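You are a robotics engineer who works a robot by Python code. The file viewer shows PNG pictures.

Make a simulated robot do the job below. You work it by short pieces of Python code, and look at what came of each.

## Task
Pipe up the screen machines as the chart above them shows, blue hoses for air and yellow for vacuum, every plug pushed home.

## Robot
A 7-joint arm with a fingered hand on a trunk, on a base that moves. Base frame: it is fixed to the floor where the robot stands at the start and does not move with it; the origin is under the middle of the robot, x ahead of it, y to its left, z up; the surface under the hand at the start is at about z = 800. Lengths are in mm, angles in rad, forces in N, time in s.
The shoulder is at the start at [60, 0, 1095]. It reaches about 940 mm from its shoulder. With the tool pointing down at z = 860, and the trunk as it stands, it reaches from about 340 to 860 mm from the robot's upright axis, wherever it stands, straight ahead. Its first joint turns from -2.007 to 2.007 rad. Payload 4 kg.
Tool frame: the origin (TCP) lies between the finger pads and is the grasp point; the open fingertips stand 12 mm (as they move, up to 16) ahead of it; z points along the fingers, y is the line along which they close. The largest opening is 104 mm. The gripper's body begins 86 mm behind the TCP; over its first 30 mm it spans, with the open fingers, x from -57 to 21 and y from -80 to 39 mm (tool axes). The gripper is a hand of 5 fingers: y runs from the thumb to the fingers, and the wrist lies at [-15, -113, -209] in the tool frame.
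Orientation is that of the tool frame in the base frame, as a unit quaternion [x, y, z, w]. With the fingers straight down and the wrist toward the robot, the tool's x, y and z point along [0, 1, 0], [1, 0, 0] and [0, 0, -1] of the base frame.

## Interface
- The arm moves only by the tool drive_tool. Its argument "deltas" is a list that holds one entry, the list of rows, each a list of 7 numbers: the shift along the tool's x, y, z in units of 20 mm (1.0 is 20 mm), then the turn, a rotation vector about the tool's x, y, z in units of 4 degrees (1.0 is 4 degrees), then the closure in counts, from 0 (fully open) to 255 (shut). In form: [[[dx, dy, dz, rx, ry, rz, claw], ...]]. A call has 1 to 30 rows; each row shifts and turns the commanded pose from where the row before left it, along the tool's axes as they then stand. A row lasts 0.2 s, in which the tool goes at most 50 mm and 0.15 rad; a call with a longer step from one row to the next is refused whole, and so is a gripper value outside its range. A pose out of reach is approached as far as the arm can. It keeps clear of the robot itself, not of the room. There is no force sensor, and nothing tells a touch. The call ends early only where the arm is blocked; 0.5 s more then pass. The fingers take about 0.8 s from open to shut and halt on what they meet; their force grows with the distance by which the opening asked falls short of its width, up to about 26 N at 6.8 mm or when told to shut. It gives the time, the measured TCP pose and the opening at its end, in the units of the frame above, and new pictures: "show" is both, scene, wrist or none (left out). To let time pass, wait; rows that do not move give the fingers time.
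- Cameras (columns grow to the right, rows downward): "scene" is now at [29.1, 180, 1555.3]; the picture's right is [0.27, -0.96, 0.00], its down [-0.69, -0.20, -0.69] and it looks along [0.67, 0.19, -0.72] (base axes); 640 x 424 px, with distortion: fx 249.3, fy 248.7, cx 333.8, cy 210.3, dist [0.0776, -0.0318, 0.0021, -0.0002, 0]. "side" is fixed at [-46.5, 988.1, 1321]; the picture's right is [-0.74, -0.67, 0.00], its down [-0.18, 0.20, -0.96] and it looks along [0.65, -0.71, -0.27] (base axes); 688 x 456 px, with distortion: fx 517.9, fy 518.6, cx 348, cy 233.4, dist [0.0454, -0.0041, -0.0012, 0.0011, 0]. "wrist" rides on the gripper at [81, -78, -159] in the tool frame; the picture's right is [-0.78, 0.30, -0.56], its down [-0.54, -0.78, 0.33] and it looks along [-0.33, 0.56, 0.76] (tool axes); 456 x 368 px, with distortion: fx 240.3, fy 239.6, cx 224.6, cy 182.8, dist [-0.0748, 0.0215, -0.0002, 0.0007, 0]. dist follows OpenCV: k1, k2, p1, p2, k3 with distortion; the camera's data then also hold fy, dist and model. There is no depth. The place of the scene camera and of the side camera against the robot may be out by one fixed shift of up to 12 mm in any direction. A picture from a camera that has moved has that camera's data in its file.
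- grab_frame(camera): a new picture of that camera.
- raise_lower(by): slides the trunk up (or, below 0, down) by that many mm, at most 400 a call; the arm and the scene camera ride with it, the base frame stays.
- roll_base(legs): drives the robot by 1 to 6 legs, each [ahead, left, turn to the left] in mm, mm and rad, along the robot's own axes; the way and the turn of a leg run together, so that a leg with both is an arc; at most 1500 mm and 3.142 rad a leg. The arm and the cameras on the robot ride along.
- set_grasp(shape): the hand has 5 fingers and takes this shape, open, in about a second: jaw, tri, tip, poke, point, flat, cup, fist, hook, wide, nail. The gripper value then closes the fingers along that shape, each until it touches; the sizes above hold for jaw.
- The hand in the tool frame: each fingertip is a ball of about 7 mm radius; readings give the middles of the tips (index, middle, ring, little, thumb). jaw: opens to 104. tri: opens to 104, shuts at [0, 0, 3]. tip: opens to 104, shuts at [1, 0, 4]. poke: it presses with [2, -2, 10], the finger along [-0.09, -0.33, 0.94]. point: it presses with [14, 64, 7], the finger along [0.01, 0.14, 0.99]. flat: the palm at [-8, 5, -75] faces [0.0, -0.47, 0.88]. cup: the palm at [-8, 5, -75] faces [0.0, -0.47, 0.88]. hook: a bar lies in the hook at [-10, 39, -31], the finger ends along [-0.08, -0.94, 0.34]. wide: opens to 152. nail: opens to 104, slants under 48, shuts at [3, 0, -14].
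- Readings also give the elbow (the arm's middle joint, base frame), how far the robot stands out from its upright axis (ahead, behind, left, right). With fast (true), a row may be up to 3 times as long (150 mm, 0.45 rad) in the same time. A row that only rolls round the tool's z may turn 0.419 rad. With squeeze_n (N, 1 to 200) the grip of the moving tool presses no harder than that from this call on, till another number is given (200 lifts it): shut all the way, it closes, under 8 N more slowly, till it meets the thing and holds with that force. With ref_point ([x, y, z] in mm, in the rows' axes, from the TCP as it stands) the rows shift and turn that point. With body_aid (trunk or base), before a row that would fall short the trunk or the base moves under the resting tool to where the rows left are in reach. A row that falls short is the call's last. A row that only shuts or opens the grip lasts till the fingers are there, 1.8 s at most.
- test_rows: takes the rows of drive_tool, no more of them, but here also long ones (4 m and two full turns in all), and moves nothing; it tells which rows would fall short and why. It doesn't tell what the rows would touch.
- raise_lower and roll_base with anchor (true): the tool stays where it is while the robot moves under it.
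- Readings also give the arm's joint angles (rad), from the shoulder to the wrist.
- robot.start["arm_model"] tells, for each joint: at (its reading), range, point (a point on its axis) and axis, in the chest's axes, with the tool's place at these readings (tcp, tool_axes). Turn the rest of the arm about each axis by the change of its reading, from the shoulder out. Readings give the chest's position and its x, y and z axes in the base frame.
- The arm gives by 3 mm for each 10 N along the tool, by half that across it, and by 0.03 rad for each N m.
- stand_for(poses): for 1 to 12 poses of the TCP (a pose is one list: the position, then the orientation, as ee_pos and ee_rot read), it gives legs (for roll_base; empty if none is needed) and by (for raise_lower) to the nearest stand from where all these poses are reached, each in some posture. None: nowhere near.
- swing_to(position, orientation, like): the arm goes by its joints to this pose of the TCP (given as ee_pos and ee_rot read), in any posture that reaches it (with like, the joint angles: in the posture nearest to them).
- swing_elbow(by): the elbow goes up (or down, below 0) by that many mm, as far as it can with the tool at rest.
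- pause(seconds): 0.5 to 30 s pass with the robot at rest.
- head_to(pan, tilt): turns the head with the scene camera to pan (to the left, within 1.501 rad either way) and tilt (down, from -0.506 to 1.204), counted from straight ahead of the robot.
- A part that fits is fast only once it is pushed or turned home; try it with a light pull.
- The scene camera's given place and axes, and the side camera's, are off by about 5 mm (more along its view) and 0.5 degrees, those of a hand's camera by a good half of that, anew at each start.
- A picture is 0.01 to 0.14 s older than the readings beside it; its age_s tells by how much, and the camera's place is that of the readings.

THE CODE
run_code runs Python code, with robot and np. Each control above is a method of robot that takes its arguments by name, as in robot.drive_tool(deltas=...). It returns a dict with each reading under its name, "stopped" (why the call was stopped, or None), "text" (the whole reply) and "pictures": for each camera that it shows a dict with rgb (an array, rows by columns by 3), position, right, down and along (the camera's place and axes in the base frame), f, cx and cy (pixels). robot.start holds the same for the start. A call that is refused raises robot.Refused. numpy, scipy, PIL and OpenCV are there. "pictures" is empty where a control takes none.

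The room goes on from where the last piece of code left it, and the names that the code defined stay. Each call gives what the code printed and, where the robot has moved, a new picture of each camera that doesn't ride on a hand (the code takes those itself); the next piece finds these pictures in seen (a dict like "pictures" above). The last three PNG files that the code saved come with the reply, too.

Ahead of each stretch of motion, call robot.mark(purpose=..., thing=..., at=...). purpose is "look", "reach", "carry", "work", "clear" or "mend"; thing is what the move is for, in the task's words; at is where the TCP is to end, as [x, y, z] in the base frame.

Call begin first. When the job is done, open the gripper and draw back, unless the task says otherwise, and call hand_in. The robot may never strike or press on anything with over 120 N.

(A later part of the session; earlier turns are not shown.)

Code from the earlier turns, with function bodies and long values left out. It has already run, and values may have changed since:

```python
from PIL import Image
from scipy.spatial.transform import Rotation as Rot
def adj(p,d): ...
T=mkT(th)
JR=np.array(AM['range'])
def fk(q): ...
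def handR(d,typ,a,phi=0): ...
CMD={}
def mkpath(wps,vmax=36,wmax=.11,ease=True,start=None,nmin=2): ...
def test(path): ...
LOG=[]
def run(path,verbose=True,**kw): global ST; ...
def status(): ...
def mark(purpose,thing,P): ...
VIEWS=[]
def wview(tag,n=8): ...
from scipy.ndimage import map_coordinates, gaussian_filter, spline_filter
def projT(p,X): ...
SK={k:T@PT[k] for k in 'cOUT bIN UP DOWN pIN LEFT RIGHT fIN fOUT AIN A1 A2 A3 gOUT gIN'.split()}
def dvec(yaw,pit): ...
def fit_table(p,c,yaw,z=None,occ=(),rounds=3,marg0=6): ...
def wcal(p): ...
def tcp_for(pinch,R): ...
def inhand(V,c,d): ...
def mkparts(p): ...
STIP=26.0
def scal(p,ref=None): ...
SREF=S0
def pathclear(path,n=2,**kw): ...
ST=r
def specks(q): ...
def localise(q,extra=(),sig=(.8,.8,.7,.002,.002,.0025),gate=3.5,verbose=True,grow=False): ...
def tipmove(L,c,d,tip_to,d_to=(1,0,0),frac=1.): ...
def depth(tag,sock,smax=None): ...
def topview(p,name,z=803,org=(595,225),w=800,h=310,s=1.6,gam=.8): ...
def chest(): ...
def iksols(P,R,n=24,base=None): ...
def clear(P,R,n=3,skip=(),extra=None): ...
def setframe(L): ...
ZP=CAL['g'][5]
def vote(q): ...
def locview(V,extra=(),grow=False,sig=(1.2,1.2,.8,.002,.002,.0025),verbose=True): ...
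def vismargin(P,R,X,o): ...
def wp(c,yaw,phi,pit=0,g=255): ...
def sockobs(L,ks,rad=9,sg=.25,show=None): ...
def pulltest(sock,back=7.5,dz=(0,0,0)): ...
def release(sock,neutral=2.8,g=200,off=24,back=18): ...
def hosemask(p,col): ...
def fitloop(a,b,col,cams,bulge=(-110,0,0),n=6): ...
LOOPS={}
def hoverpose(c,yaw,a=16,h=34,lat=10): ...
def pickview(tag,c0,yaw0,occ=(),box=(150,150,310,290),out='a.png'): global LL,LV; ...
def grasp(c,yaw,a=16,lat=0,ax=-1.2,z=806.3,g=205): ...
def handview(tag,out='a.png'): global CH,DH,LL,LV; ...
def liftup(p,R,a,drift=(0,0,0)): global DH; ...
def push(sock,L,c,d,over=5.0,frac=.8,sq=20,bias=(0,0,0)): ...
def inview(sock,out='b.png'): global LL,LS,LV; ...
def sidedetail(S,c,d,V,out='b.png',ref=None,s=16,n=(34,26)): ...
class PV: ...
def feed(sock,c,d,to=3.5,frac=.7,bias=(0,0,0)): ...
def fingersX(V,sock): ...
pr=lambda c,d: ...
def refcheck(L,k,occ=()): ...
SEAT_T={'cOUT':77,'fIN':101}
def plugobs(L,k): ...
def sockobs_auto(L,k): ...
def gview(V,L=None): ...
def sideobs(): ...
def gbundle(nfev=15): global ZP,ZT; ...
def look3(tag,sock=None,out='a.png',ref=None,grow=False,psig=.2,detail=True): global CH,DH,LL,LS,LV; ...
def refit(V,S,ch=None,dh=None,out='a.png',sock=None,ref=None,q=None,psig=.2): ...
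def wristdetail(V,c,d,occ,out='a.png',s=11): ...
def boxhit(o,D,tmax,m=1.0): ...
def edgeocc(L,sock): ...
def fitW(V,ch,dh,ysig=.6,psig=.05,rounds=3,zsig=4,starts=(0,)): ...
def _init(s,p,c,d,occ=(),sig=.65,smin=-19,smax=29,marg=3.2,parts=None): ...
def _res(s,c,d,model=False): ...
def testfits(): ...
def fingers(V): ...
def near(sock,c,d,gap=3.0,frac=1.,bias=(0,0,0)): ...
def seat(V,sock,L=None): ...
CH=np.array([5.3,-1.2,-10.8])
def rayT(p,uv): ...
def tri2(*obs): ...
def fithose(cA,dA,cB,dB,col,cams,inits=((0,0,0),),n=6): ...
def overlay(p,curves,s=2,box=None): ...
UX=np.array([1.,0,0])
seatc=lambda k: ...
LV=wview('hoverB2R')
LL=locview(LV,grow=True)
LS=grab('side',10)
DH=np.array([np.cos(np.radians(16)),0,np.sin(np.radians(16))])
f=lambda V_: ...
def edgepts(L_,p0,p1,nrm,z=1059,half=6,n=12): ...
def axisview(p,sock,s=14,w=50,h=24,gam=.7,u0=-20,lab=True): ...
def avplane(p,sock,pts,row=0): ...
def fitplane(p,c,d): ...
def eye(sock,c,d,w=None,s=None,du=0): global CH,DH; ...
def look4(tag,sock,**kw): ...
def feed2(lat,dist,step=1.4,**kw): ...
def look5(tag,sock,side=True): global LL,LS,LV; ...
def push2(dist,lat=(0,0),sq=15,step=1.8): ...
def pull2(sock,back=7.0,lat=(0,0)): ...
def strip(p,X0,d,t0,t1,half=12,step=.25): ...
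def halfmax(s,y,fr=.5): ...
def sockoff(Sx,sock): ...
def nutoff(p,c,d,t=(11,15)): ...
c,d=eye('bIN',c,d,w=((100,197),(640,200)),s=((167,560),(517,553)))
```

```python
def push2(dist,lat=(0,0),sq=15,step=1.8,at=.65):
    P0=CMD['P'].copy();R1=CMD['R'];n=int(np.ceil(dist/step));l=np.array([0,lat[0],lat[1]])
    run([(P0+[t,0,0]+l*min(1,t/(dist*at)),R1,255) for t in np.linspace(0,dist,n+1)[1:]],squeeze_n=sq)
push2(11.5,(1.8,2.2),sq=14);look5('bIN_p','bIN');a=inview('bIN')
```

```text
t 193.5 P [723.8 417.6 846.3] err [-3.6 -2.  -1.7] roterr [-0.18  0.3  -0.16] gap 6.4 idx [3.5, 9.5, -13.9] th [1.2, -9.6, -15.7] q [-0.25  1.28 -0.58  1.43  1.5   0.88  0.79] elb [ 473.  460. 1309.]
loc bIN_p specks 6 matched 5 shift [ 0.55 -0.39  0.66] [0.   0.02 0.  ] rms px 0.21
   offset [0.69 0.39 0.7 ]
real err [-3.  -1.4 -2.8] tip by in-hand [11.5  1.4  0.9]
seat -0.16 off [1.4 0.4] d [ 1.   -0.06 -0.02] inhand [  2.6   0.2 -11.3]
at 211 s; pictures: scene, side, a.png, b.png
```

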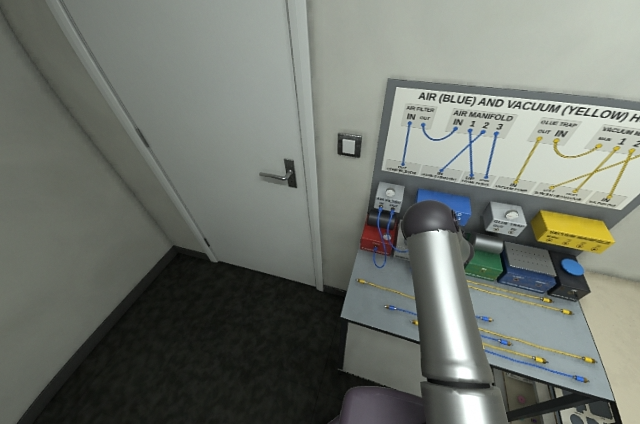

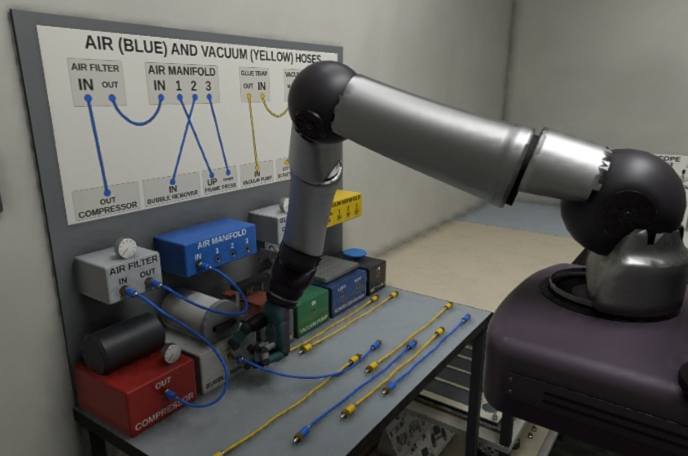

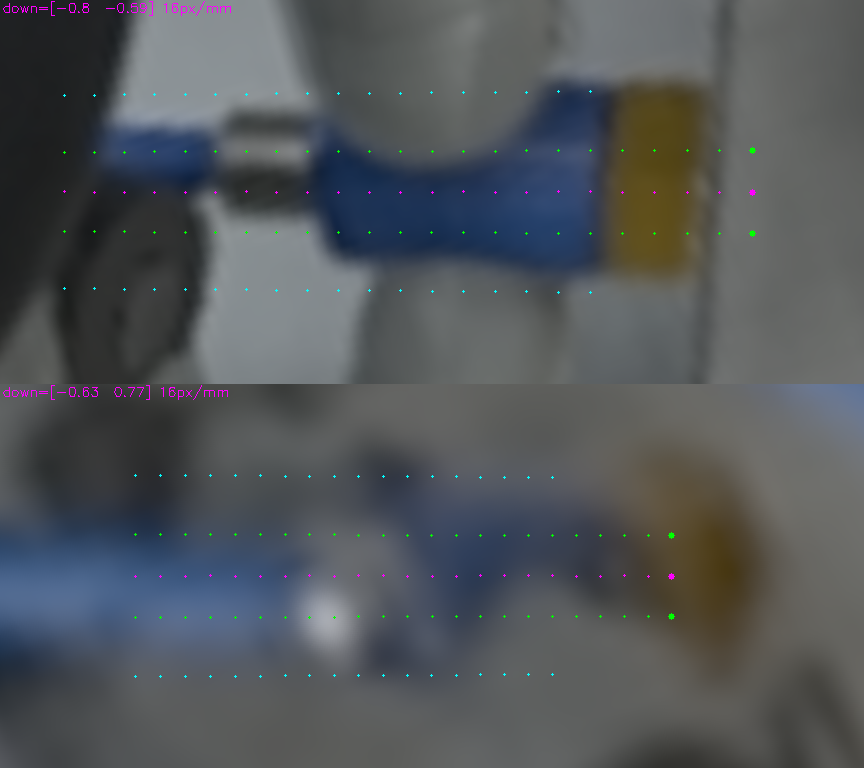

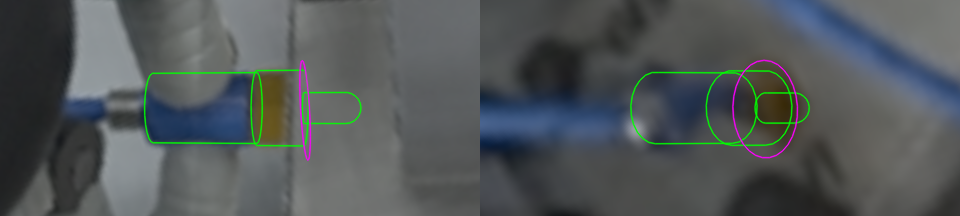

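```python
def grab(cam,n=1):
    ims=[];p=None;t0=None
    for i in range(n):
        r=robot.grab_frame(camera=cam);p=r['pictures'][cam];ims.append(p['rgb'].astype(np.float32))
        t=r.get('time')
        if t0 is not None and t is not None and t>t0+.15 and i>=1: break
        if t0 is None: t0=t
    p=dict(p); p['rgbf']=np.mean(ims,0); p['rgb']=np.clip(p['rgbf']+.5,0,255).astype(np.uint8); p['std']=float(np.std(ims,0).mean());p['n']=len(ims)
    return p
pull2('bIN',6.5,(-1.6,-1.0));print(VIEWS[-1]['n'])
```

```text
t 215.2 P [721.  418.9 845.5] err [ 0.   0.9 -1.5] roterr [-0.13 -0.1   0.02] gap 7.2 idx [3.2, 9.8, -13.6] th [3.8, -11.4, -15.1] q [-0.25  1.27 -0.58  1.45  1.51  0.88  0.77] elb [ 472.  457. 1308.]
seat pulled 0.18 tool moved [-1.94 -0.75 -0.04] real err [ 1.4 -0.4 -2. ]
6
at 219 s; pictures: scene, side, a.png
```

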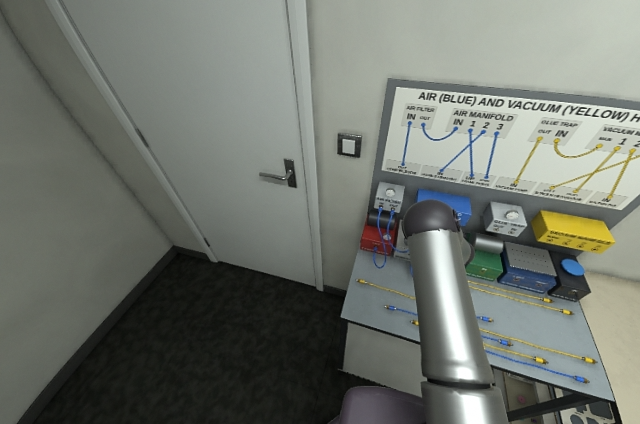

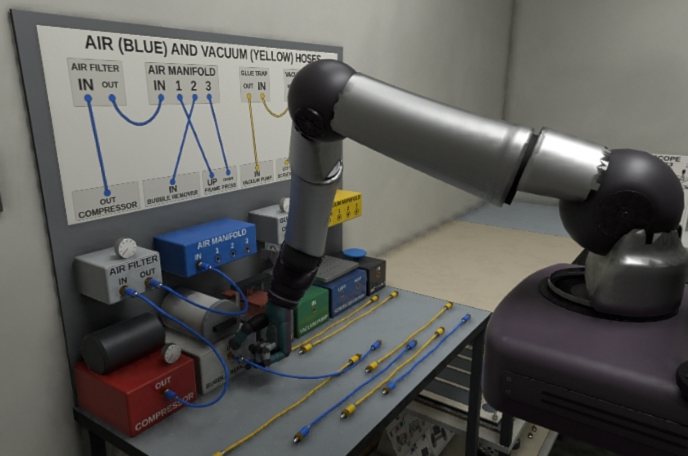

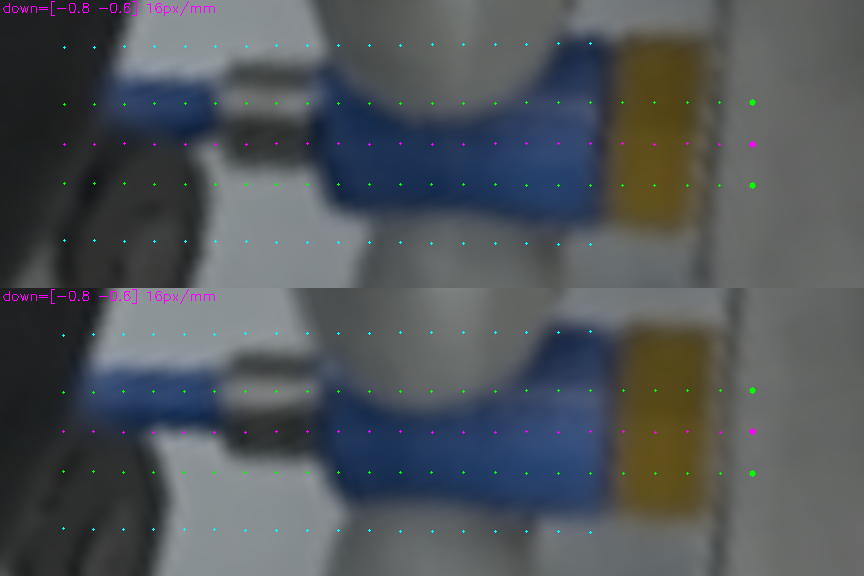

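```python
r=robot.grab_frame(camera='side');print({k:v for k,v in r.items() if k!='pictures'}, [k for k in r['pictures']['side'] if k!='rgb'])
SEAT_T['bIN']=ST['time']
s_=scal(LS);B4L,yw,e=fit_table(s_,np.array([524,455,ZP]),np.radians(90),z=ZP);print(B4L,np.degrees(yw),e)
mark('clear','let go of the plug in bubble remover IN',CMD['P']+[-20,-25,15])
W=release('bIN',neutral=1.2)
H=hoverpose(B4L,np.degrees(yw))
Rm=handR(dvec(np.radians(35),0),'A',16,32)
path=mkpath(W+[((625,392,885),Rm,203),((540,440,858),H[1],205),H],vmax=36,wmax=.12)
print(len(path),pathclear(path,4,extra=LOOPS));t=test(path);print(t)
if t.startswith('every') and pathclear(path,1,extra=LOOPS)[0][0]>4:
    mark('reach','left plug of a blue hose, for frame press UP',H[0]-[0,0,35])
    run(path);c,yaw=pickview('hoverB4L',B4L,90)
```

```text
{'stopped': None, 'text': 'taken', 'taken': ''} ['position', 'right', 'down', 'along', 'f', 'cx', 'cy', 'fy', 'dist', 'model', 'age_s']
[525.22374711 455.07942806 806.43634371] 80.17280149200302 6.37798151905727
20 [(12.7, 'thIP', 'handle', 0), (28.1, 'thIP', 'handle', 1), (33.0, 'iTip', 'table', 19), (40.8, 'thIP', 'f-A', 3)]
would fall short: row 20 (row 20: joint 5 at its end (1 is at the shoulder); short by 6.0 mm and 0.0 rad; another posture of the arm reaches the last pose; with body_aid the robot looks for a place from which the rows are in reach)
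fingertips at the last pose, as now bent (base frame): [[473.0, 517.0, 838.0], [449.0, 500.0, 868.0], [446.0, 481.0, 871.0], [444.0, 469.0, 875.0], [435.0, 519.0, 840.0]]
at 225 s; pictures: scene, side
```

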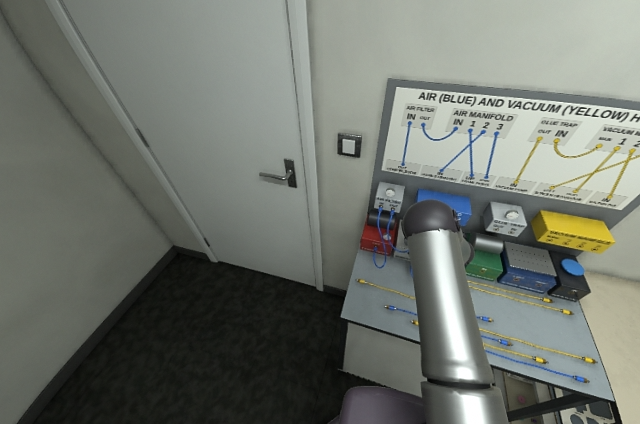

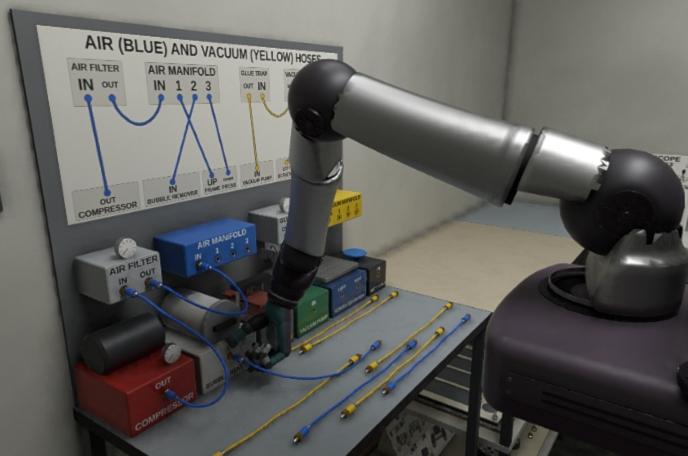

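```python
B4L[:2]=(524,455)
Rg=handR(dvec(np.radians(90),0),'A',16);Pg=tcp_for(B4L,Rg)
for q_,e in sorted(iksols(Pg,Rg,60),key=lambda o:o[0][2]):
    if q_[5]>0: print(np.round(q_,2),np.round(e))
print({k:v for k,v in ST.items() if k not in('pictures','text')})
```

```text
[-0.85  1.49 -0.69  2.13  2.83  1.12 -1.8 ] [ 379.  634. 1232.]
[ 1.2   1.99  0.99  2.13 -2.85  0.92  1.5 ] [ 269.   74. 1064.]
{'stopped': None, 'time': 224.5, 'ee_pos': [662.0, 507.2, 845.9], 'ee_rot': [0.855, -0.074, 0.097, -0.504], 'finger_gap': 22.0, 'shape': 'nail', 'fingertips': [[2.3, 19.3, -13.2], [-7.8, -4.7, -47.3], [-24.5, -7.1, -55.6], [-37.2, -8.6, -62.7], [1.5, -19.0, -15.9]], 'joint angles': [-0.246, 1.272, -0.578, 1.445, 1.503, 0.878, 0.771], 'elbow': [410.3, 513.4, 1308.2], "joints allow a turn about the tool's z of": [2.094, -3.84], 'trunk travel left (down, up)': [-785.0, 205.0], 'robot x, y, heading': [41.5, 380.7, 0.136], 'stands out': [643.0, 276.0, 276.0, 276.0], 'chest position': [42.5, 380.6, 1205.5], 'chest axes': [[0.9907, 0.1363, -0.0021], [-0.1363, 0.9907, -0.0008], [0.0019, 0.0011, 1.0]], 'head pan, tilt': [0.276, 0.803]}
at 225 s; pictures: none, as the robot has not moved
```

```python
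def ikq3(P,R,q3,q0=None,base=None):
    Pc,Rc_=base or chest();p=Rc_.T@(P-Pc);r=Rc_.T@R
    q=np.array(ST['joint angles'] if q0 is None else q0,float);q[2]=q3;idx=[0,1,3,4,5,6]
    for i in range(80):
        pp,rr,pts,axs=fk(q);e=np.r_[(p-pp)/300,Rot.from_matrix(r@rr.T).as_rotvec()]
        J=np.r_[np.cross(axs,pp-pts).T/300,axs.T][:,idx];dq=J.T@np.linalg.solve(J@J.T+1e-4*np.eye(6),e);m=np.abs(dq).max()
        q[idx]+=dq*min(1,.25/max(m,1e-9))
        if m<1e-5: break
    return q,np.linalg.norm(e)*300,Pc+Rc_@pts[3]
def shifted(du=0,dv=0,dz=0,dh=0):
    Pc,Rc_=chest();return Pc+[du,dv,dz],Rot.from_rotvec([0,0,dh]).as_matrix()@Rc_
qh=[-.62,1.41,-.79,2.07,2.59,1.15,-1.81]
for nm,c_ in (('B4L',(524,455)),('B5L',(482,263)),('Y3L',(596,571))):
    R_=handR(dvec(np.radians(90),0),'A',16);P_=tcp_for(np.r_[c_,ZP],R_)
    for sh in ((0,0,0),(-70,0,0),(0,-100,0),(0,0,100),(-70,0,-100)):
        print(nm,sh,[ (q3,np.round(ikq3(P_,R_,q3,qh,shifted(*sh))[0][[0,3,4,5]],2).tolist()) for q3 in (-.6,-.8,-1.0)])
```

```text
B4L (0, 0, 0) [(-0.6, [-0.74, 2.13, 2.82, 1.08]), (-0.8, [-0.99, 2.13, 2.86, 1.18]), (-1.0, [-1.31, 2.13, 2.97, 1.29])]
B4L (-70, 0, 0) [(-0.6, [-0.62, 1.94, 2.68, 0.91]), (-0.8, [-0.81, 1.94, 2.7, 1.02]), (-1.0, [-1.01, 1.94, 2.76, 1.15])]
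B4L (0, -100, 0) [(-0.6, [-1.05, 2.07, 2.97, 0.85]), (-0.8, [-1.28, 2.07, 2.9, 0.91]), (-1.0, [-1.54, 2.07, 2.87, 1.01])]
B4L (0, 0, 100) [(-0.6, [-0.84, 1.89, 3.02, 1.1]), (-0.8, [-1.18, 1.89, 3.12, 1.13]), (-1.0, [-1.61, 1.89, 3.26, 1.12])]
B4L (-70, 0, -100) [(-0.6, [-0.57, 2.09, 2.47, 0.76]), (-0.8, [-0.75, 2.09, 2.44, 0.89]), (-1.0, [-0.91, 2.09, 2.46, 1.05])]
B5L (0, 0, 0) [(-0.6, [0.03, 2.07, 2.35, 1.27]), (-0.8, [-0.2, 2.07, 2.49, 1.48]), (-1.0, [-0.46, 2.07, 2.74, 1.68])]
B5L (-70, 0, 0) [(-0.6, [-0.02, 1.91, 2.31, 1.13]), (-0.8, [-0.21, 1.91, 2.42, 1.3]), (-1.0, [-0.39, 1.91, 2.59, 1.47])]
B5L (0, -100, 0) [(-0.6, [-0.4, 2.2, 2.67, 1.31]), (-0.8, [-0.7, 2.2, 2.81, 1.47]), (-1.0, [-1.22, 2.2, 3.2, 1.61])]
B5L (0, 0, 100) [(-0.6, [-0.05, 1.84, 2.57, 1.34]), (-0.8, [-0.33, 1.84, 2.8, 1.5]), (-1.0, [-0.91, 1.84, 3.35, 1.55])]
B5L (-70, 0, -100) [(-0.6, [0.02, 2.06, 2.07, 0.99]), (-0.8, [-0.15, 2.06, 2.13, 1.16]), (-1.0, [-0.31, 2.06, 2.24, 1.36])]
Y3L (0, 0, 0) [(-0.6, [-0.92, 1.86, 2.82, 0.69]), (-0.8, [-1.1, 1.86, 2.75, 0.77]), (-1.0, [-1.27, 1.86, 2.72, 0.88])]
Y3L (-70, 0, 0) [(-0.6, [-0.78, 1.64, 2.64, 0.57]), (-0.8, [-0.93, 1.64, 2.58, 0.67]), (-1.0, [-1.07, 1.64, 2.58, 0.79])]
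Y3L (0, -100, 0) [(-0.6, [-1.1, 1.71, 2.88, 0.45]), (-0.8, [-1.25, 1.71, 2.69, 0.53]), (-1.0, [-1.4, 1.71, 2.59, 0.64])]
Y3L (0, 0, 100) [(-0.6, [-0.94, 1.64, 2.98, 0.72]), (-0.8, [-1.13, 1.64, 2.94, 0.76]), (-1.0, [-1.32, 1.64, 2.93, 0.82])]
Y3L (-70, 0, -100) [(-0.6, [-0.77, 1.78, 2.39, 0.48]), (-0.8, [-0.92, 1.78, 2.33, 0.6]), (-1.0, [-1.05, 1.78, 2.32, 0.75])]
at 225 s; pictures: none, as the robot has not moved
```

```python
def ppose(c,yaw,pit=0,phi=0,a=16):
    R_=handR(dvec(np.radians(yaw),np.radians(pit)),'A',a,phi);return tcp_for(c,R_),R_
qi=[-.25,1.27,-.58,1.45,1.5,.88,.77];qr=[-.32,1.6,-.98,1.15,1.33,1.68,2.76]
POSES={'B4L':(ppose((524,455,ZP),90),qh),'B5L':(ppose((482,263,ZP),90),qh),'UP':(ppose(seatc('UP'),0,0,62,19),qi),'DOWN':(ppose(seatc('DOWN'),0,0,62,19),qi),
 'A1':(ppose(seatc('A1'),0,0,62,19),qi),'A3':(ppose(seatc('A3'),0,0,62,19),qi),'B4R':(ppose((530,100,ZP),-120),qr),'B3R':(ppose((600,150,ZP),-75),qr),'B5R':(ppose((510,50,ZP),-120),qr)}
def report(POSES,sh):
    print('stand',sh)
    for k,((P_,R_),q0) in POSES.items():
        o=[]
        for q3 in (-.5,-.7,-.9,-1.1):
            q_,e,el=ikq3(P_,R_,q3,q0,shifted(*sh));m=np.minimum(q_-JR[:,0],JR[:,1]-q_);o.append((round(m.min(),2) if e<1 else -9,int(m.argmin())+1,q3,np.round(q_,2).tolist()))
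        print('  ',k,[(float(a),b) for a,b,_,_ in o],max(o)[3])
for sh in ((0,0,0),(0,0,-70),(-50,0,-40)): report(POSES,sh)
```

```text
stand (0, 0, 0)
   B4L [(0.04, 5), (0.03, 5), (-0.04, 5), (-9.0, 5)] [-0.62, 1.34, -0.5, 2.13, 2.82, 1.04, -2.1]
   B5L [(0.56, 5), (0.45, 5), (0.27, 5), (-0.09, 5)] [0.14, 1.32, -0.5, 2.07, 2.31, 1.18, -2.43]
   UP [(1.09, 6), (0.95, 6), (0.81, 6), (0.66, 6)] [0.03, 1.3, -0.5, 1.33, 1.39, 0.92, 0.59]
   DOWN [(1.04, 6), (0.91, 6), (0.78, 6), (0.64, 6)] [0.13, 1.33, -0.5, 1.25, 1.33, 0.97, 0.59]
   A1 [(1.0, 6), (0.9, 6), (0.79, 6), (0.66, 6)] [-0.09, 1.01, -0.5, 1.27, 1.08, 1.01, 1.03]
   A3 [(0.91, 6), (0.82, 6), (0.71, 6), (0.59, 6)] [0.06, 1.05, -0.5, 1.18, 1.06, 1.09, 0.97]
   B4R [(-0.13, 7), (-0.03, 7), (0.06, 7), (0.13, 7)] [0.02, 1.73, -1.1, 0.98, 0.95, 1.6, 2.87]
   B3R [(0.21, 7), (0.34, 7), (0.46, 7), (0.56, 7)] [-0.29, 1.72, -1.1, 1.1, 0.77, 1.28, 2.44]
   B5R [(-0.07, 7), (0.02, 7), (0.11, 7), (0.18, 7)] [0.14, 1.73, -1.1, 0.94, 0.9, 1.58, 2.82]
stand (0, 0, -70)
   B4L [(0.17, 5), (0.2, 5), (0.19, 5), (0.11, 5)] [-0.77, 1.2, -0.7, 2.25, 2.67, 1.03, -1.91]
   B5L [(0.46, 4), (0.46, 4), (0.46, 4), (0.29, 6)] [0.19, 1.06, -0.5, 2.2, 2.15, 1.07, -2.41]
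   UP [(1.06, 6), (0.93, 6), (0.79, 6), (0.63, 6)] [0.02, 1.13, -0.5, 1.41, 1.27, 0.95, 0.67]
   DOWN [(1.0, 6), (0.88, 6), (0.75, 6), (0.6, 6)] [0.12, 1.16, -0.5, 1.33, 1.22, 1.0, 0.66]
   A1 [(0.92, 6), (0.83, 6), (0.73, 6), (0.62, 6)] [-0.09, 0.89, -0.5, 1.26, 0.97, 1.09, 1.14]
   A3 [(0.83, 6), (0.75, 6), (0.65, 6), (0.54, 6)] [0.06, 0.94, -0.5, 1.16, 0.96, 1.18, 1.06]
   B4R [(-0.11, 7), (-0.0, 7), (0.09, 7), (0.18, 7)] [-0.01, 1.58, -1.1, 1.1, 0.84, 1.64, 2.82]
   B3R [(0.23, 7), (0.37, 7), (0.5, 7), (0.62, 7)] [-0.32, 1.56, -1.1, 1.22, 0.67, 1.31, 2.39]
   B5R [(-0.05, 7), (0.05, 7), (0.15, 7), (0.24, 7)] [0.1, 1.59, -1.1, 1.06, 0.8, 1.61, 2.76]
stand (-50, 0, -40)
   B4L [(0.21, 5), (0.22, 5), (0.21, 5), (0.13, 5)] [-0.72, 1.29, -0.7, 2.07, 2.64, 0.96, -1.83]
   B5L [(0.62, 4), (0.59, 5), (0.47, 5), (0.28, 5)] [0.11, 1.17, -0.5, 2.03, 2.21, 1.03, -2.29]
   UP [(1.03, 6), (0.92, 6), (0.8, 6), (0.68, 6)] [0.04, 1.28, -0.5, 1.16, 1.25, 0.97, 0.8]
   DOWN [(0.98, 6), (0.88, 6), (0.77, 6), (0.65, 6)] [0.14, 1.32, -0.5, 1.07, 1.21, 1.03, 0.79]
   A1 [(0.88, 6), (0.8, 6), (0.71, 6), (0.62, 6)] [-0.05, 1.06, -0.5, 1.01, 1.0, 1.13, 1.21]
   A3 [(0.79, 6), (0.72, 6), (0.64, 6), (0.55, 6)] [0.09, 1.12, -0.5, 0.9, 0.99, 1.21, 1.16]
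   B4R [(-0.18, 7), (-0.1, 7), (-0.04, 7), (0.02, 7)] [0.09, 1.68, -1.1, 0.78, 0.89, 1.73, 2.98]
   B3R [(0.22, 7), (0.32, 7), (0.41, 7), (0.5, 7)] [-0.2, 1.66, -1.1, 0.91, 0.67, 1.42, 2.51]
   B5R [(-0.12, 7), (-0.05, 7), (0.02, 7), (0.08, 7)] [0.2, 1.69, -1.1, 0.74, 0.85, 1.72, 2.92]
at 225 s; pictures: none, as the robot has not moved
```

```python
def trunk(by,**kw):
    global ST
    r=robot.raise_lower(by=by,**kw);ST=r
    if not kw.get('anchor'): CMD['P']=CMD['P']+[0,0,by]
    LOG.append((r['time'],(CMD['P'],CMD['R'],CMD['g']),{k:v for k,v in r.items() if k not in('pictures','text')}))
    if r['stopped']: print('STOPPED',r['stopped'],r['text'])
    status()
H=hoverpose(B4L,88);H1=(H[0]+[0,0,70],H[1],205)
path=mkpath(W+[((620,395,890),Rm,203),H1],vmax=36,wmax=.12)
print(len(path),pathclear(path,4,extra=LOOPS));t=test(path);print(t)
if t.startswith('every') and pathclear(path,1,extra=LOOPS)[0][0]>4:
    mark('reach','left plug of a blue hose, for frame press UP',H[0]-[0,0,35])
    run(path);trunk(-70);c,yaw=pickview('hoverB4L',B4L,90)
```

```text
20 [(12.7, 'thIP', 'handle', 0), (27.9, 'thIP', 'handle', 1), (39.0, 'thIP', 'f-A', 4), (39.2, 'thIP', 'f-A', 3)]
every row is in reach
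fingertips at the last pose, as now bent (base frame): [[472.0, 519.0, 908.0], [451.0, 498.0, 938.0], [450.0, 479.0, 941.0], [449.0, 467.0, 944.0], [434.0, 515.0, 910.0]]
t 230.4 P [514.5 457.2 896.8] err [-0.3  0.1 -0. ] roterr [-0.46  0.06 -0.2 ] gap 21.3 idx [2.8, 17.5, -12.7] th [2.8, -18.1, -15.0] q [-0.88  1.14 -0.82  2.34  2.61  1.02 -1.79] elb [ 346.  621. 1353.]
t 231.8 P [515.5 457.3 826.5] err [ 0.6  0.2 -0.3] roterr [-0.21 -0.03 -0.29] gap 21.3 idx [2.8, 17.5, -12.7] th [2.8, -18.1, -15.0] q [-0.88  1.14 -0.82  2.34  2.62  1.02 -1.79] elb [ 348.  622. 1279.]
loc hoverB4L specks 25 matched 22 shift [ 0.49 -0.   -0.66] [-0.08  0.01  0.02] rms px 0.24
   offset [-0.14 -0.76 -0.5 ]
plug [528.7 454.3 806.4] yaw 94.6 rms 2.3
at 232 s; pictures: scene, side, a.png
```

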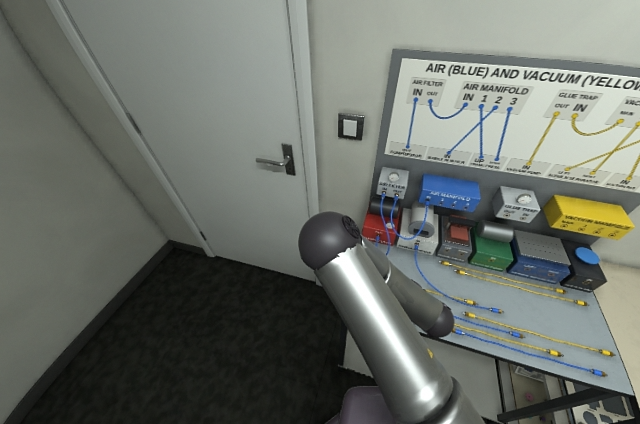

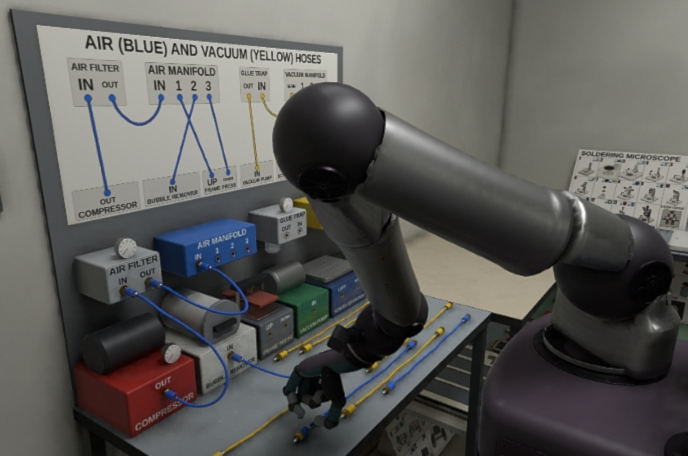

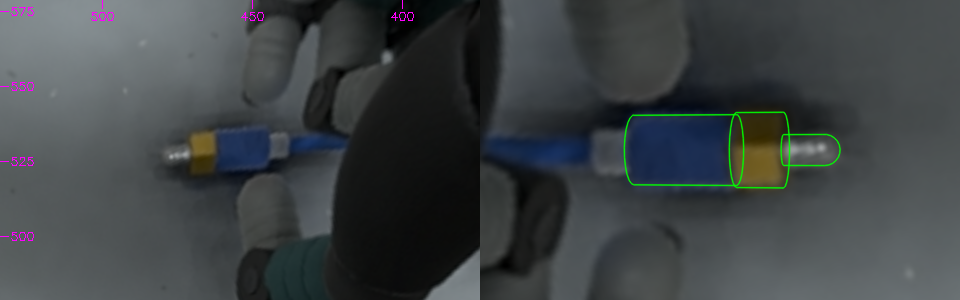

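```python
def liftup(p,R,a,drift=(0,0,0),pit=0):
    global DH
    DH=np.array([np.cos(np.radians(a)),0,np.sin(np.radians(a))])
    zs=(1.2,2.5,7,14,22,29) if ST['finger_gap']>10.5 else (5,13,21,29)
    run([(p+[0,0,z]+np.array(drift)*z/29,R,255) for z in zs])
def scenecal(C):
    return adj(C,np.r_[T.T@np.array([7.6,-8,0]),0,0,0])
C=grab('scene',4);Cc=scenecal(C);s_=scal(LS)
B3R,yw3,e=fit_table(s_,np.array([597,160,ZP]),np.radians(-60),z=ZP,marg0=12);print(B3R,np.degrees(yw3),e)
LOOPS['B3']=(fithose(seatc('bIN'),UX,B3R,dvec(yw3,0),'B',[s_,Cc]),2.5);print(np.round(LOOPS['B3'][0][::6]))
Image.fromarray(topview(Cc,None,z=804,org=(600,250),w=500,h=290,s=1.9)).save('b.png')
p,R=grasp(c,yaw,a=16,ax=-1.2,z=806.9)
mark('carry','blue hose plug to frame press UP',SK['UP']-[30,-12,8])
liftup(p,R,16,drift=(5,0,0));c,d=handview('holdB4L')
```

```text
[597.95367445 137.83532539 806.43634371] -83.66803805717392 5.995957398764214
[[708. 407. 850.]
 [677. 404. 845.]
 [651. 394. 837.]
 [630. 377. 829.]
 [613. 354. 821.]
 [599. 325. 813.]
 [588. 292. 807.]
 [581. 257. 804.]
 [580. 220. 802.]
 [589. 183. 804.]]
[(56.0, 'lPIP', 'B3', 5), (56.2, 'lPIP', 'B3', 4)]
t 234.1 P [528.8 453.9 793.7] err [-0.6 -1.   1.5] roterr [ 0.09 -0.3   0.16] gap 9.1 idx [2.9, 9.4, -13.2] th [2.8, -14.1, -15.0] q [-0.79  1.27 -0.78  2.23  2.58  1.13 -1.86] elb [ 380.  614. 1242.]
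t 235.5 P [533.8 454.1 821.2] err [-0.6 -0.9 -0. ] roterr [ 0.1  -0.14  0.18] gap 6.6 idx [2.9, 9.4, -13.2] th [2.9, -13.5, -14.2] q [-0.81  1.18 -0.84  2.25  2.49  1.09 -1.82] elb [ 371.  609. 1271.]
inhand [  3.6  -2.  -11.9] [0.962 0.031 0.271] [2.9] mid [  2.9  -2.  -13.7] apart 22.9
at 235 s; pictures: scene, side, b.png, a.png
```

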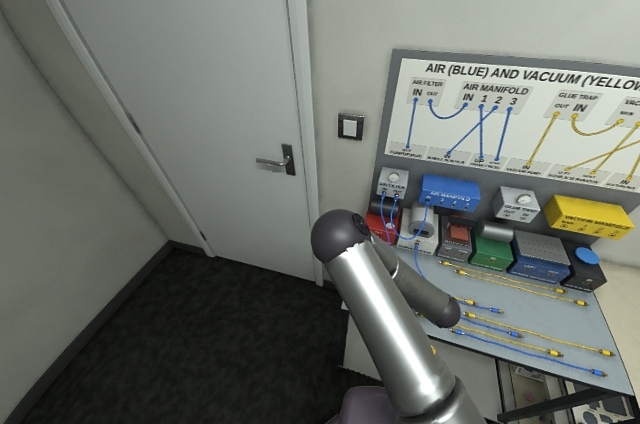

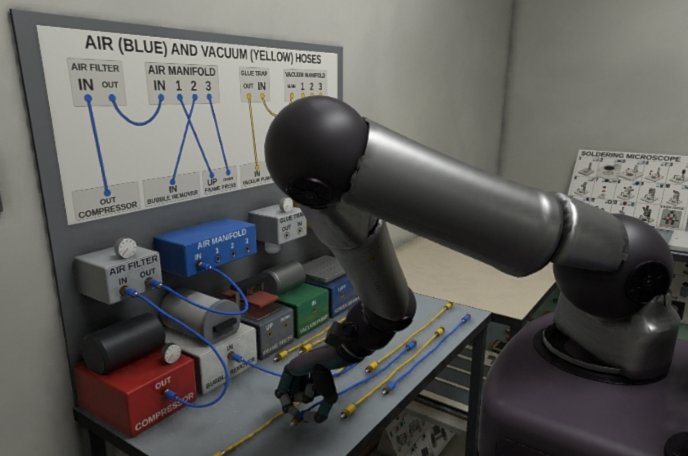

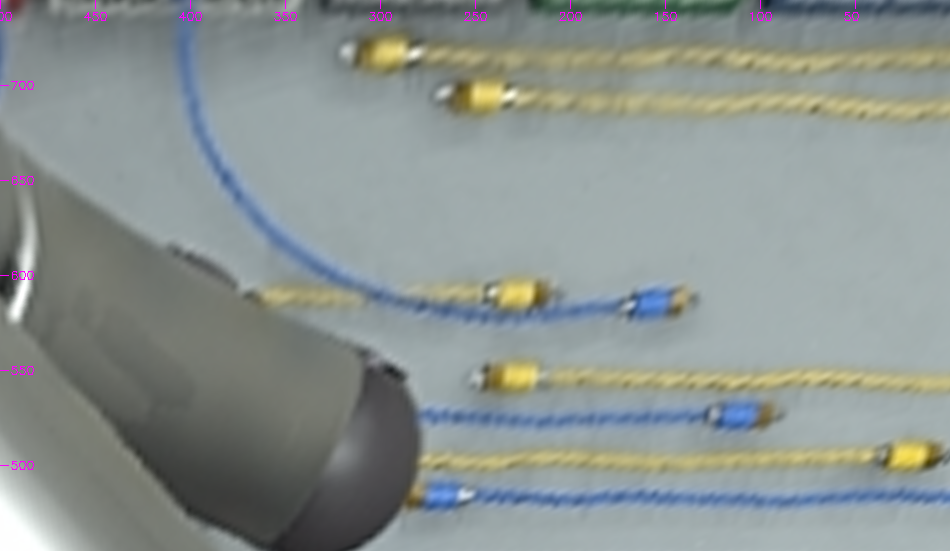

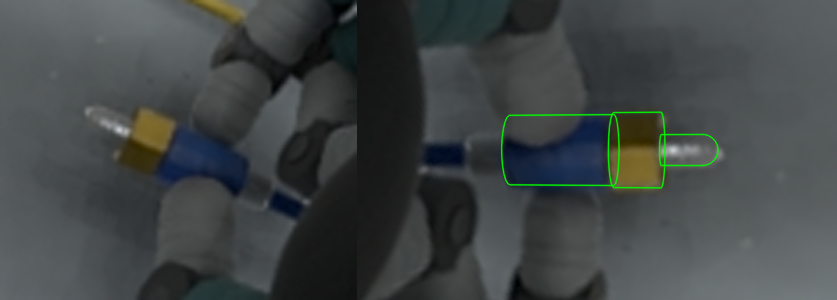

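```python
sk=SK['UP']
W=[wp((572,405,905),62,16),wp((645,335,895),22,46),wp(sk-[STIP+13,0,0],-3,62)]
path=mkpath(W,vmax=28,wmax=.11);print(len(path),pathclear(path,4,extra=LOOPS));t=test(path);print(t)
if t.startswith('every') and pathclear(path,1,extra=LOOPS)[0][0]>5:
    run(path,squeeze_n=12);c,d=look4('UP_13','UP')
    print('nut side',nutoff(scal(LS),c,d,(12,18))[:2],'wrist',nutoff(wcal(LL),c,d)[:2])
```

```text
21 [(14.7, 'mPIP', 'table', 20), (19.3, 'mPIP', 'table', 19), (28.6, 'mPIP', 'table', 18), (33.2, 'iTip', 'table', 0)]
every row is in reach
fingertips at the last pose, as now bent (base frame): [[657.0, 384.0, 839.0], [637.0, 356.0, 868.0], [619.0, 353.0, 870.0], [607.0, 350.0, 872.0], [656.0, 393.0, 860.0]]
t 240.3 P [701.2 312.5 841.8] err [ 0.2 -0.4 -0.5] roterr [0.02 0.13 0.35] gap 5.3 idx [3.8, 8.4, -12.9] th [2.9, -13.5, -14.2] q [-0.14  1.21 -0.78  1.49  1.51  1.13  0.55] elb [ 472.  421. 1259.]
ref bIN [-0.06  1.57]
loc UP_13 specks 22 matched 16 shift [ 0.33 -0.5   0.28] [ 0.02  0.12 -0.1 ] rms px 0.27
   offset [1.03 0.2  0.51]
wrist inhand [  4.3  -2.6 -10. ] [ 0.962 -0.014  0.273] tip [-10.5   0.7  -1.3] yaw,pit [-1.4  1.9]
both inhand [ 4.  -2.2 -9.2] [ 0.964 -0.017  0.265] tip [-10.6   1.1  -1.9] yaw,pit [-1.8  2.3]
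sd [0.08 0.16 0.19 0.01 0.01] [4.7, 2.1] tips apart 22.0 mid [  3.4  -2.6 -13.6]
real err [ 1.2 -0.3 -1.9]
nut side ((np.float64(1.75), np.float64(9.3), np.float32(19.6)), (np.float64(1.28), np.float64(10.7), np.float32(15.5))) wrist ((np.float64(0.24), np.float64(11.9), np.float32(57.6)), (np.float64(0.27), np.float64(12.1), np.float32(66.4)))
at 240 s; pictures: scene, side, c.png, a.png
```

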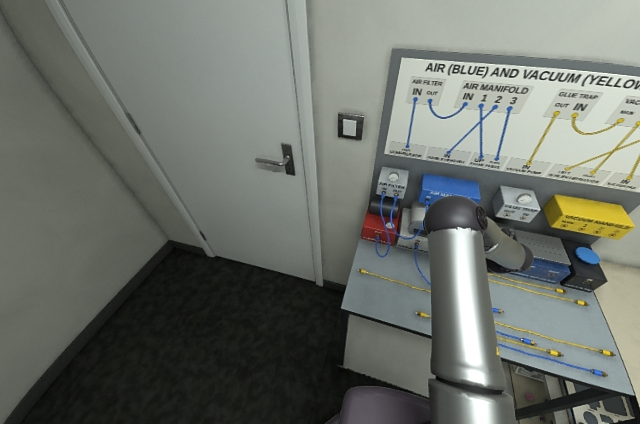

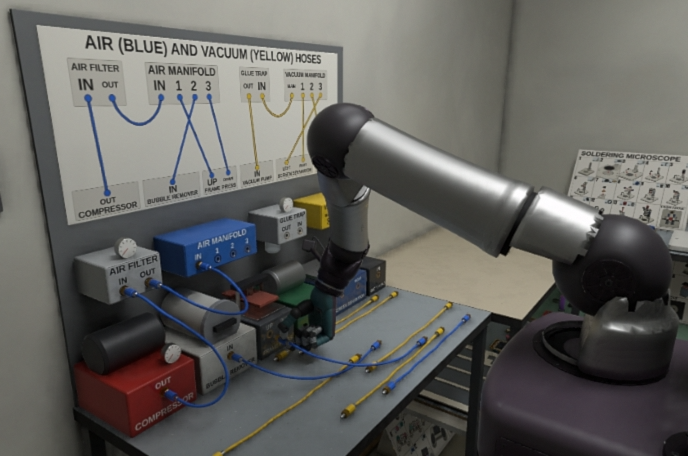

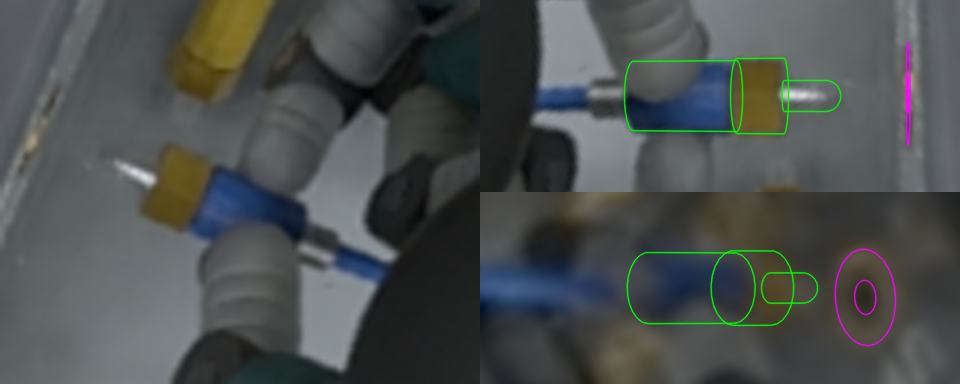

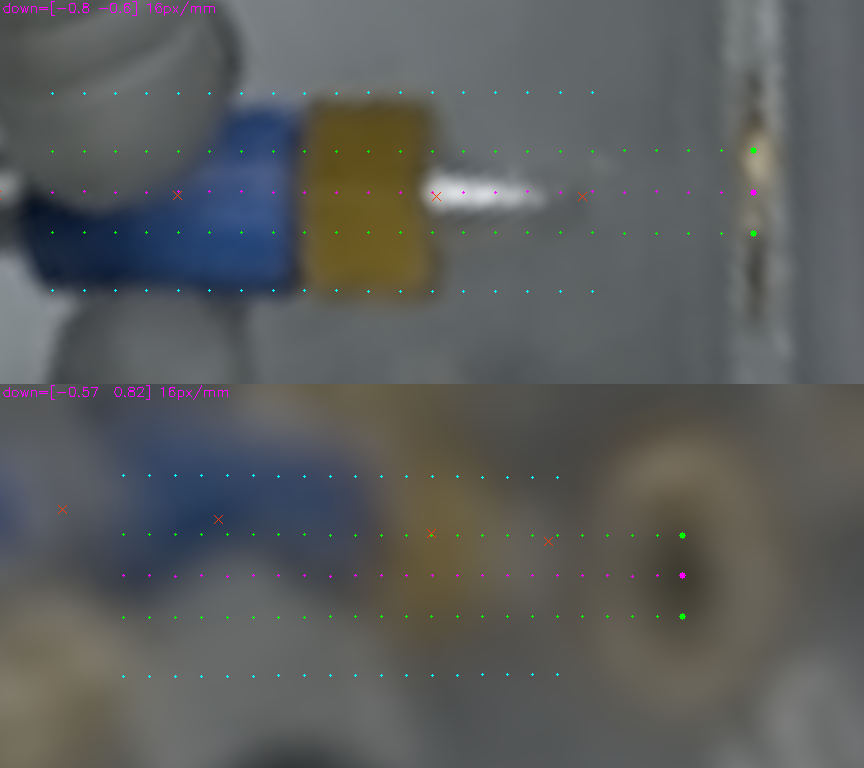

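```python
def look3(tag,sock=None,out='a.png',ref=None,grow=False,psig=.2,detail=True):
    global LV,LS,LL,CH,DH
    LV=wview(tag,6);LS=grab('side',8);LV['S']=LS;LL=locview(LV,grow=grow)
    c,d=refit(LL,LS,out=out,sock=sock,ref=ref,psig=psig);CH,DH=inhand(LL,c,d)
    return c,d
c,d=eye('UP',c,d,w=((178,195),(582,197)),s=((62,519),(432,546)))
mark('work','push the blue plug home in frame press UP',SK['UP']-[16,-10,6])
near('UP',c,d,gap=3,frac=.8,bias=(0,0,0));c,d=look4('UP_3','UP')
print('nut side',nutoff(scal(LS),c,d,(12,18))[:2],'wrist',nutoff(wcal(LL),c,d)[:2])
```

```text
eye tip [-10.6   0.5  -1.3] yaw,pit [-2.2  2.4] inhand [ 4.2 -2.5 -9.8] [ 0.966 -0.016  0.258]
[(15.7, 'mPIP', 'table', 0), (17.3, 'mPIP', 'table', 1)]
t 241.6 P [709.6 311.9 843.7] err [ 1.5  0.4 -0.8] roterr [0.02 0.11 0.14] gap 5.3 idx [3.8, 8.4, -12.9] th [2.9, -13.5, -14.2] q [-0.13  1.23 -0.79  1.43  1.45  1.17  0.61] elb [ 476.  418. 1251.]
loc UP_3 specks 17 matched 15 shift [-0.34  0.38 -0.51] [-0.01  0.    0.06] rms px 0.19
   offset [ 1.37 -1.91 -0.35]
wrist inhand [ 4.1 -2.4 -9.8] [ 0.966 -0.021  0.259] tip [-2.8  0.9  1.3] yaw,pit [-0.2  0.9]
both inhand [ 3.6 -2.  -9. ] [ 0.96  -0.011  0.28 ] tip [-3.1  1.8  0. ] yaw,pit [ 0.6 -0.2]
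sd [0.09 0.15 0.18 0.01 0.01] [4.6, 2.1] tips apart 22.0 mid [  3.4  -2.6 -13.6]
real err [ 1.4  0.4 -0.7]
nut side ((np.float64(1.46), np.float64(12.1), np.float32(23.3)), (np.float64(1.11), np.float64(13.6), np.float32(11.4))) wrist ((np.float64(0.14), np.float64(11.7), np.float32(58.3)), (np.float64(0.14), np.float64(12.0), np.float32(63.9)))
at 242 s; pictures: scene, side, c.png, a.png
```

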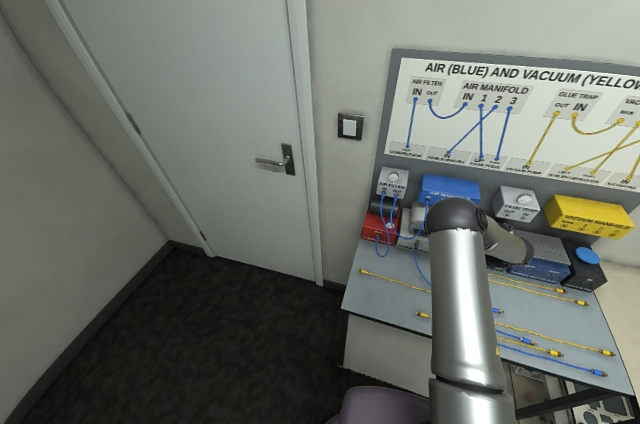

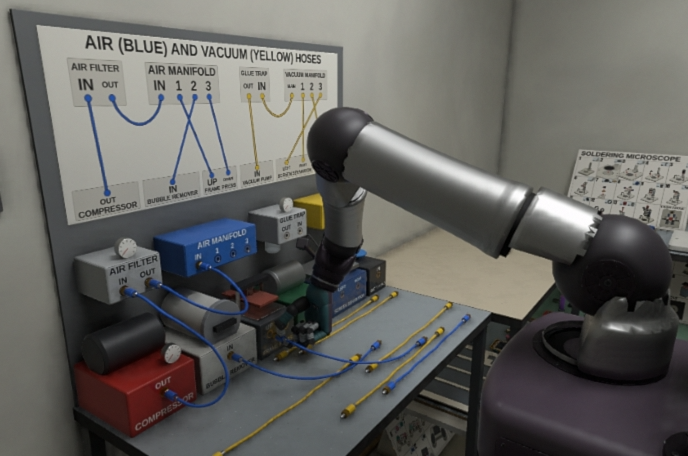

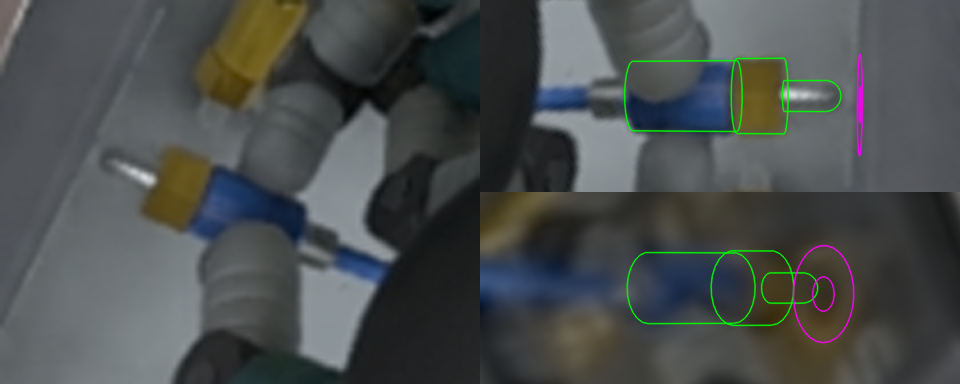

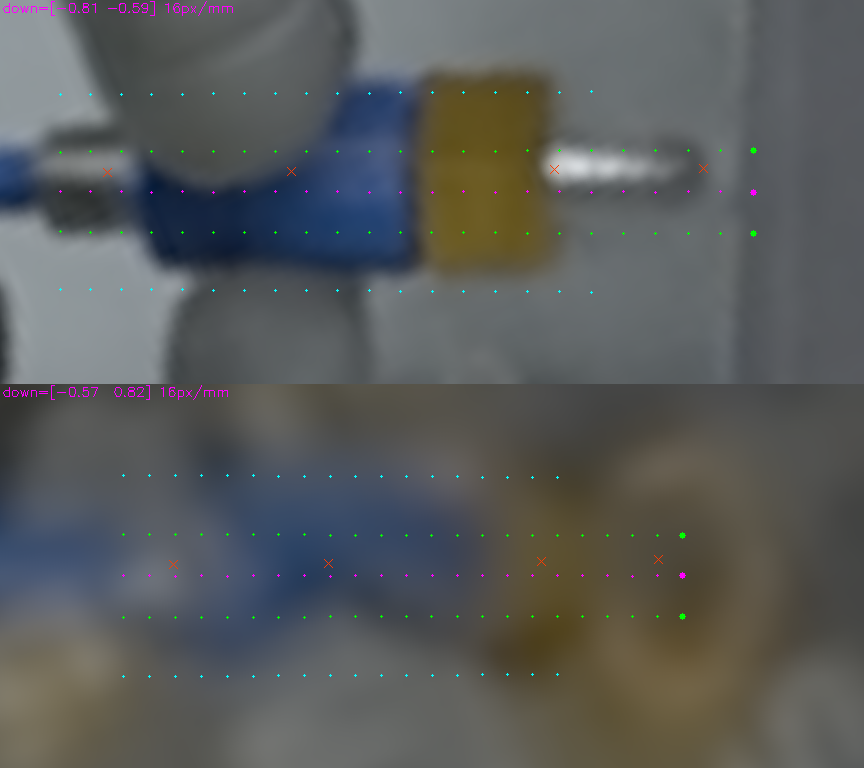

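```python
c,d=eye('UP',c,d,w=((100,177),(640,171)),s=((175,566),(542,574)))
feed2((-1.1,-.7),6.8);look5('UP_f','UP')
```

```text
eye tip [-3.1  1.   0.8] yaw,pit [-0.1  1.1] inhand [ 3.8 -2.  -9.5] [ 0.966 -0.025  0.259]
t 243.4 P [714.3 311.7 843. ] err [-0.6  1.3 -0.8] roterr [0.17 0.12 0.31] gap 5.2 idx [3.2, 9.1, -12.8] th [2.9, -13.5, -14.2] q [-0.12  1.24 -0.79  1.4   1.45  1.17  0.62] elb [ 476.  416. 1250.]
loc UP_f specks 16 matched 15 shift [ 0.15 -0.28  0.35] [-0.03 -0.01 -0.06] rms px 0.14
   offset [-0.52 -0.75  0.24]
real err [ 0.   0.3 -1.7] tip by in-hand [ 2.3 -0.1 -0.8]
at 244 s; pictures: scene, side, a.png
```

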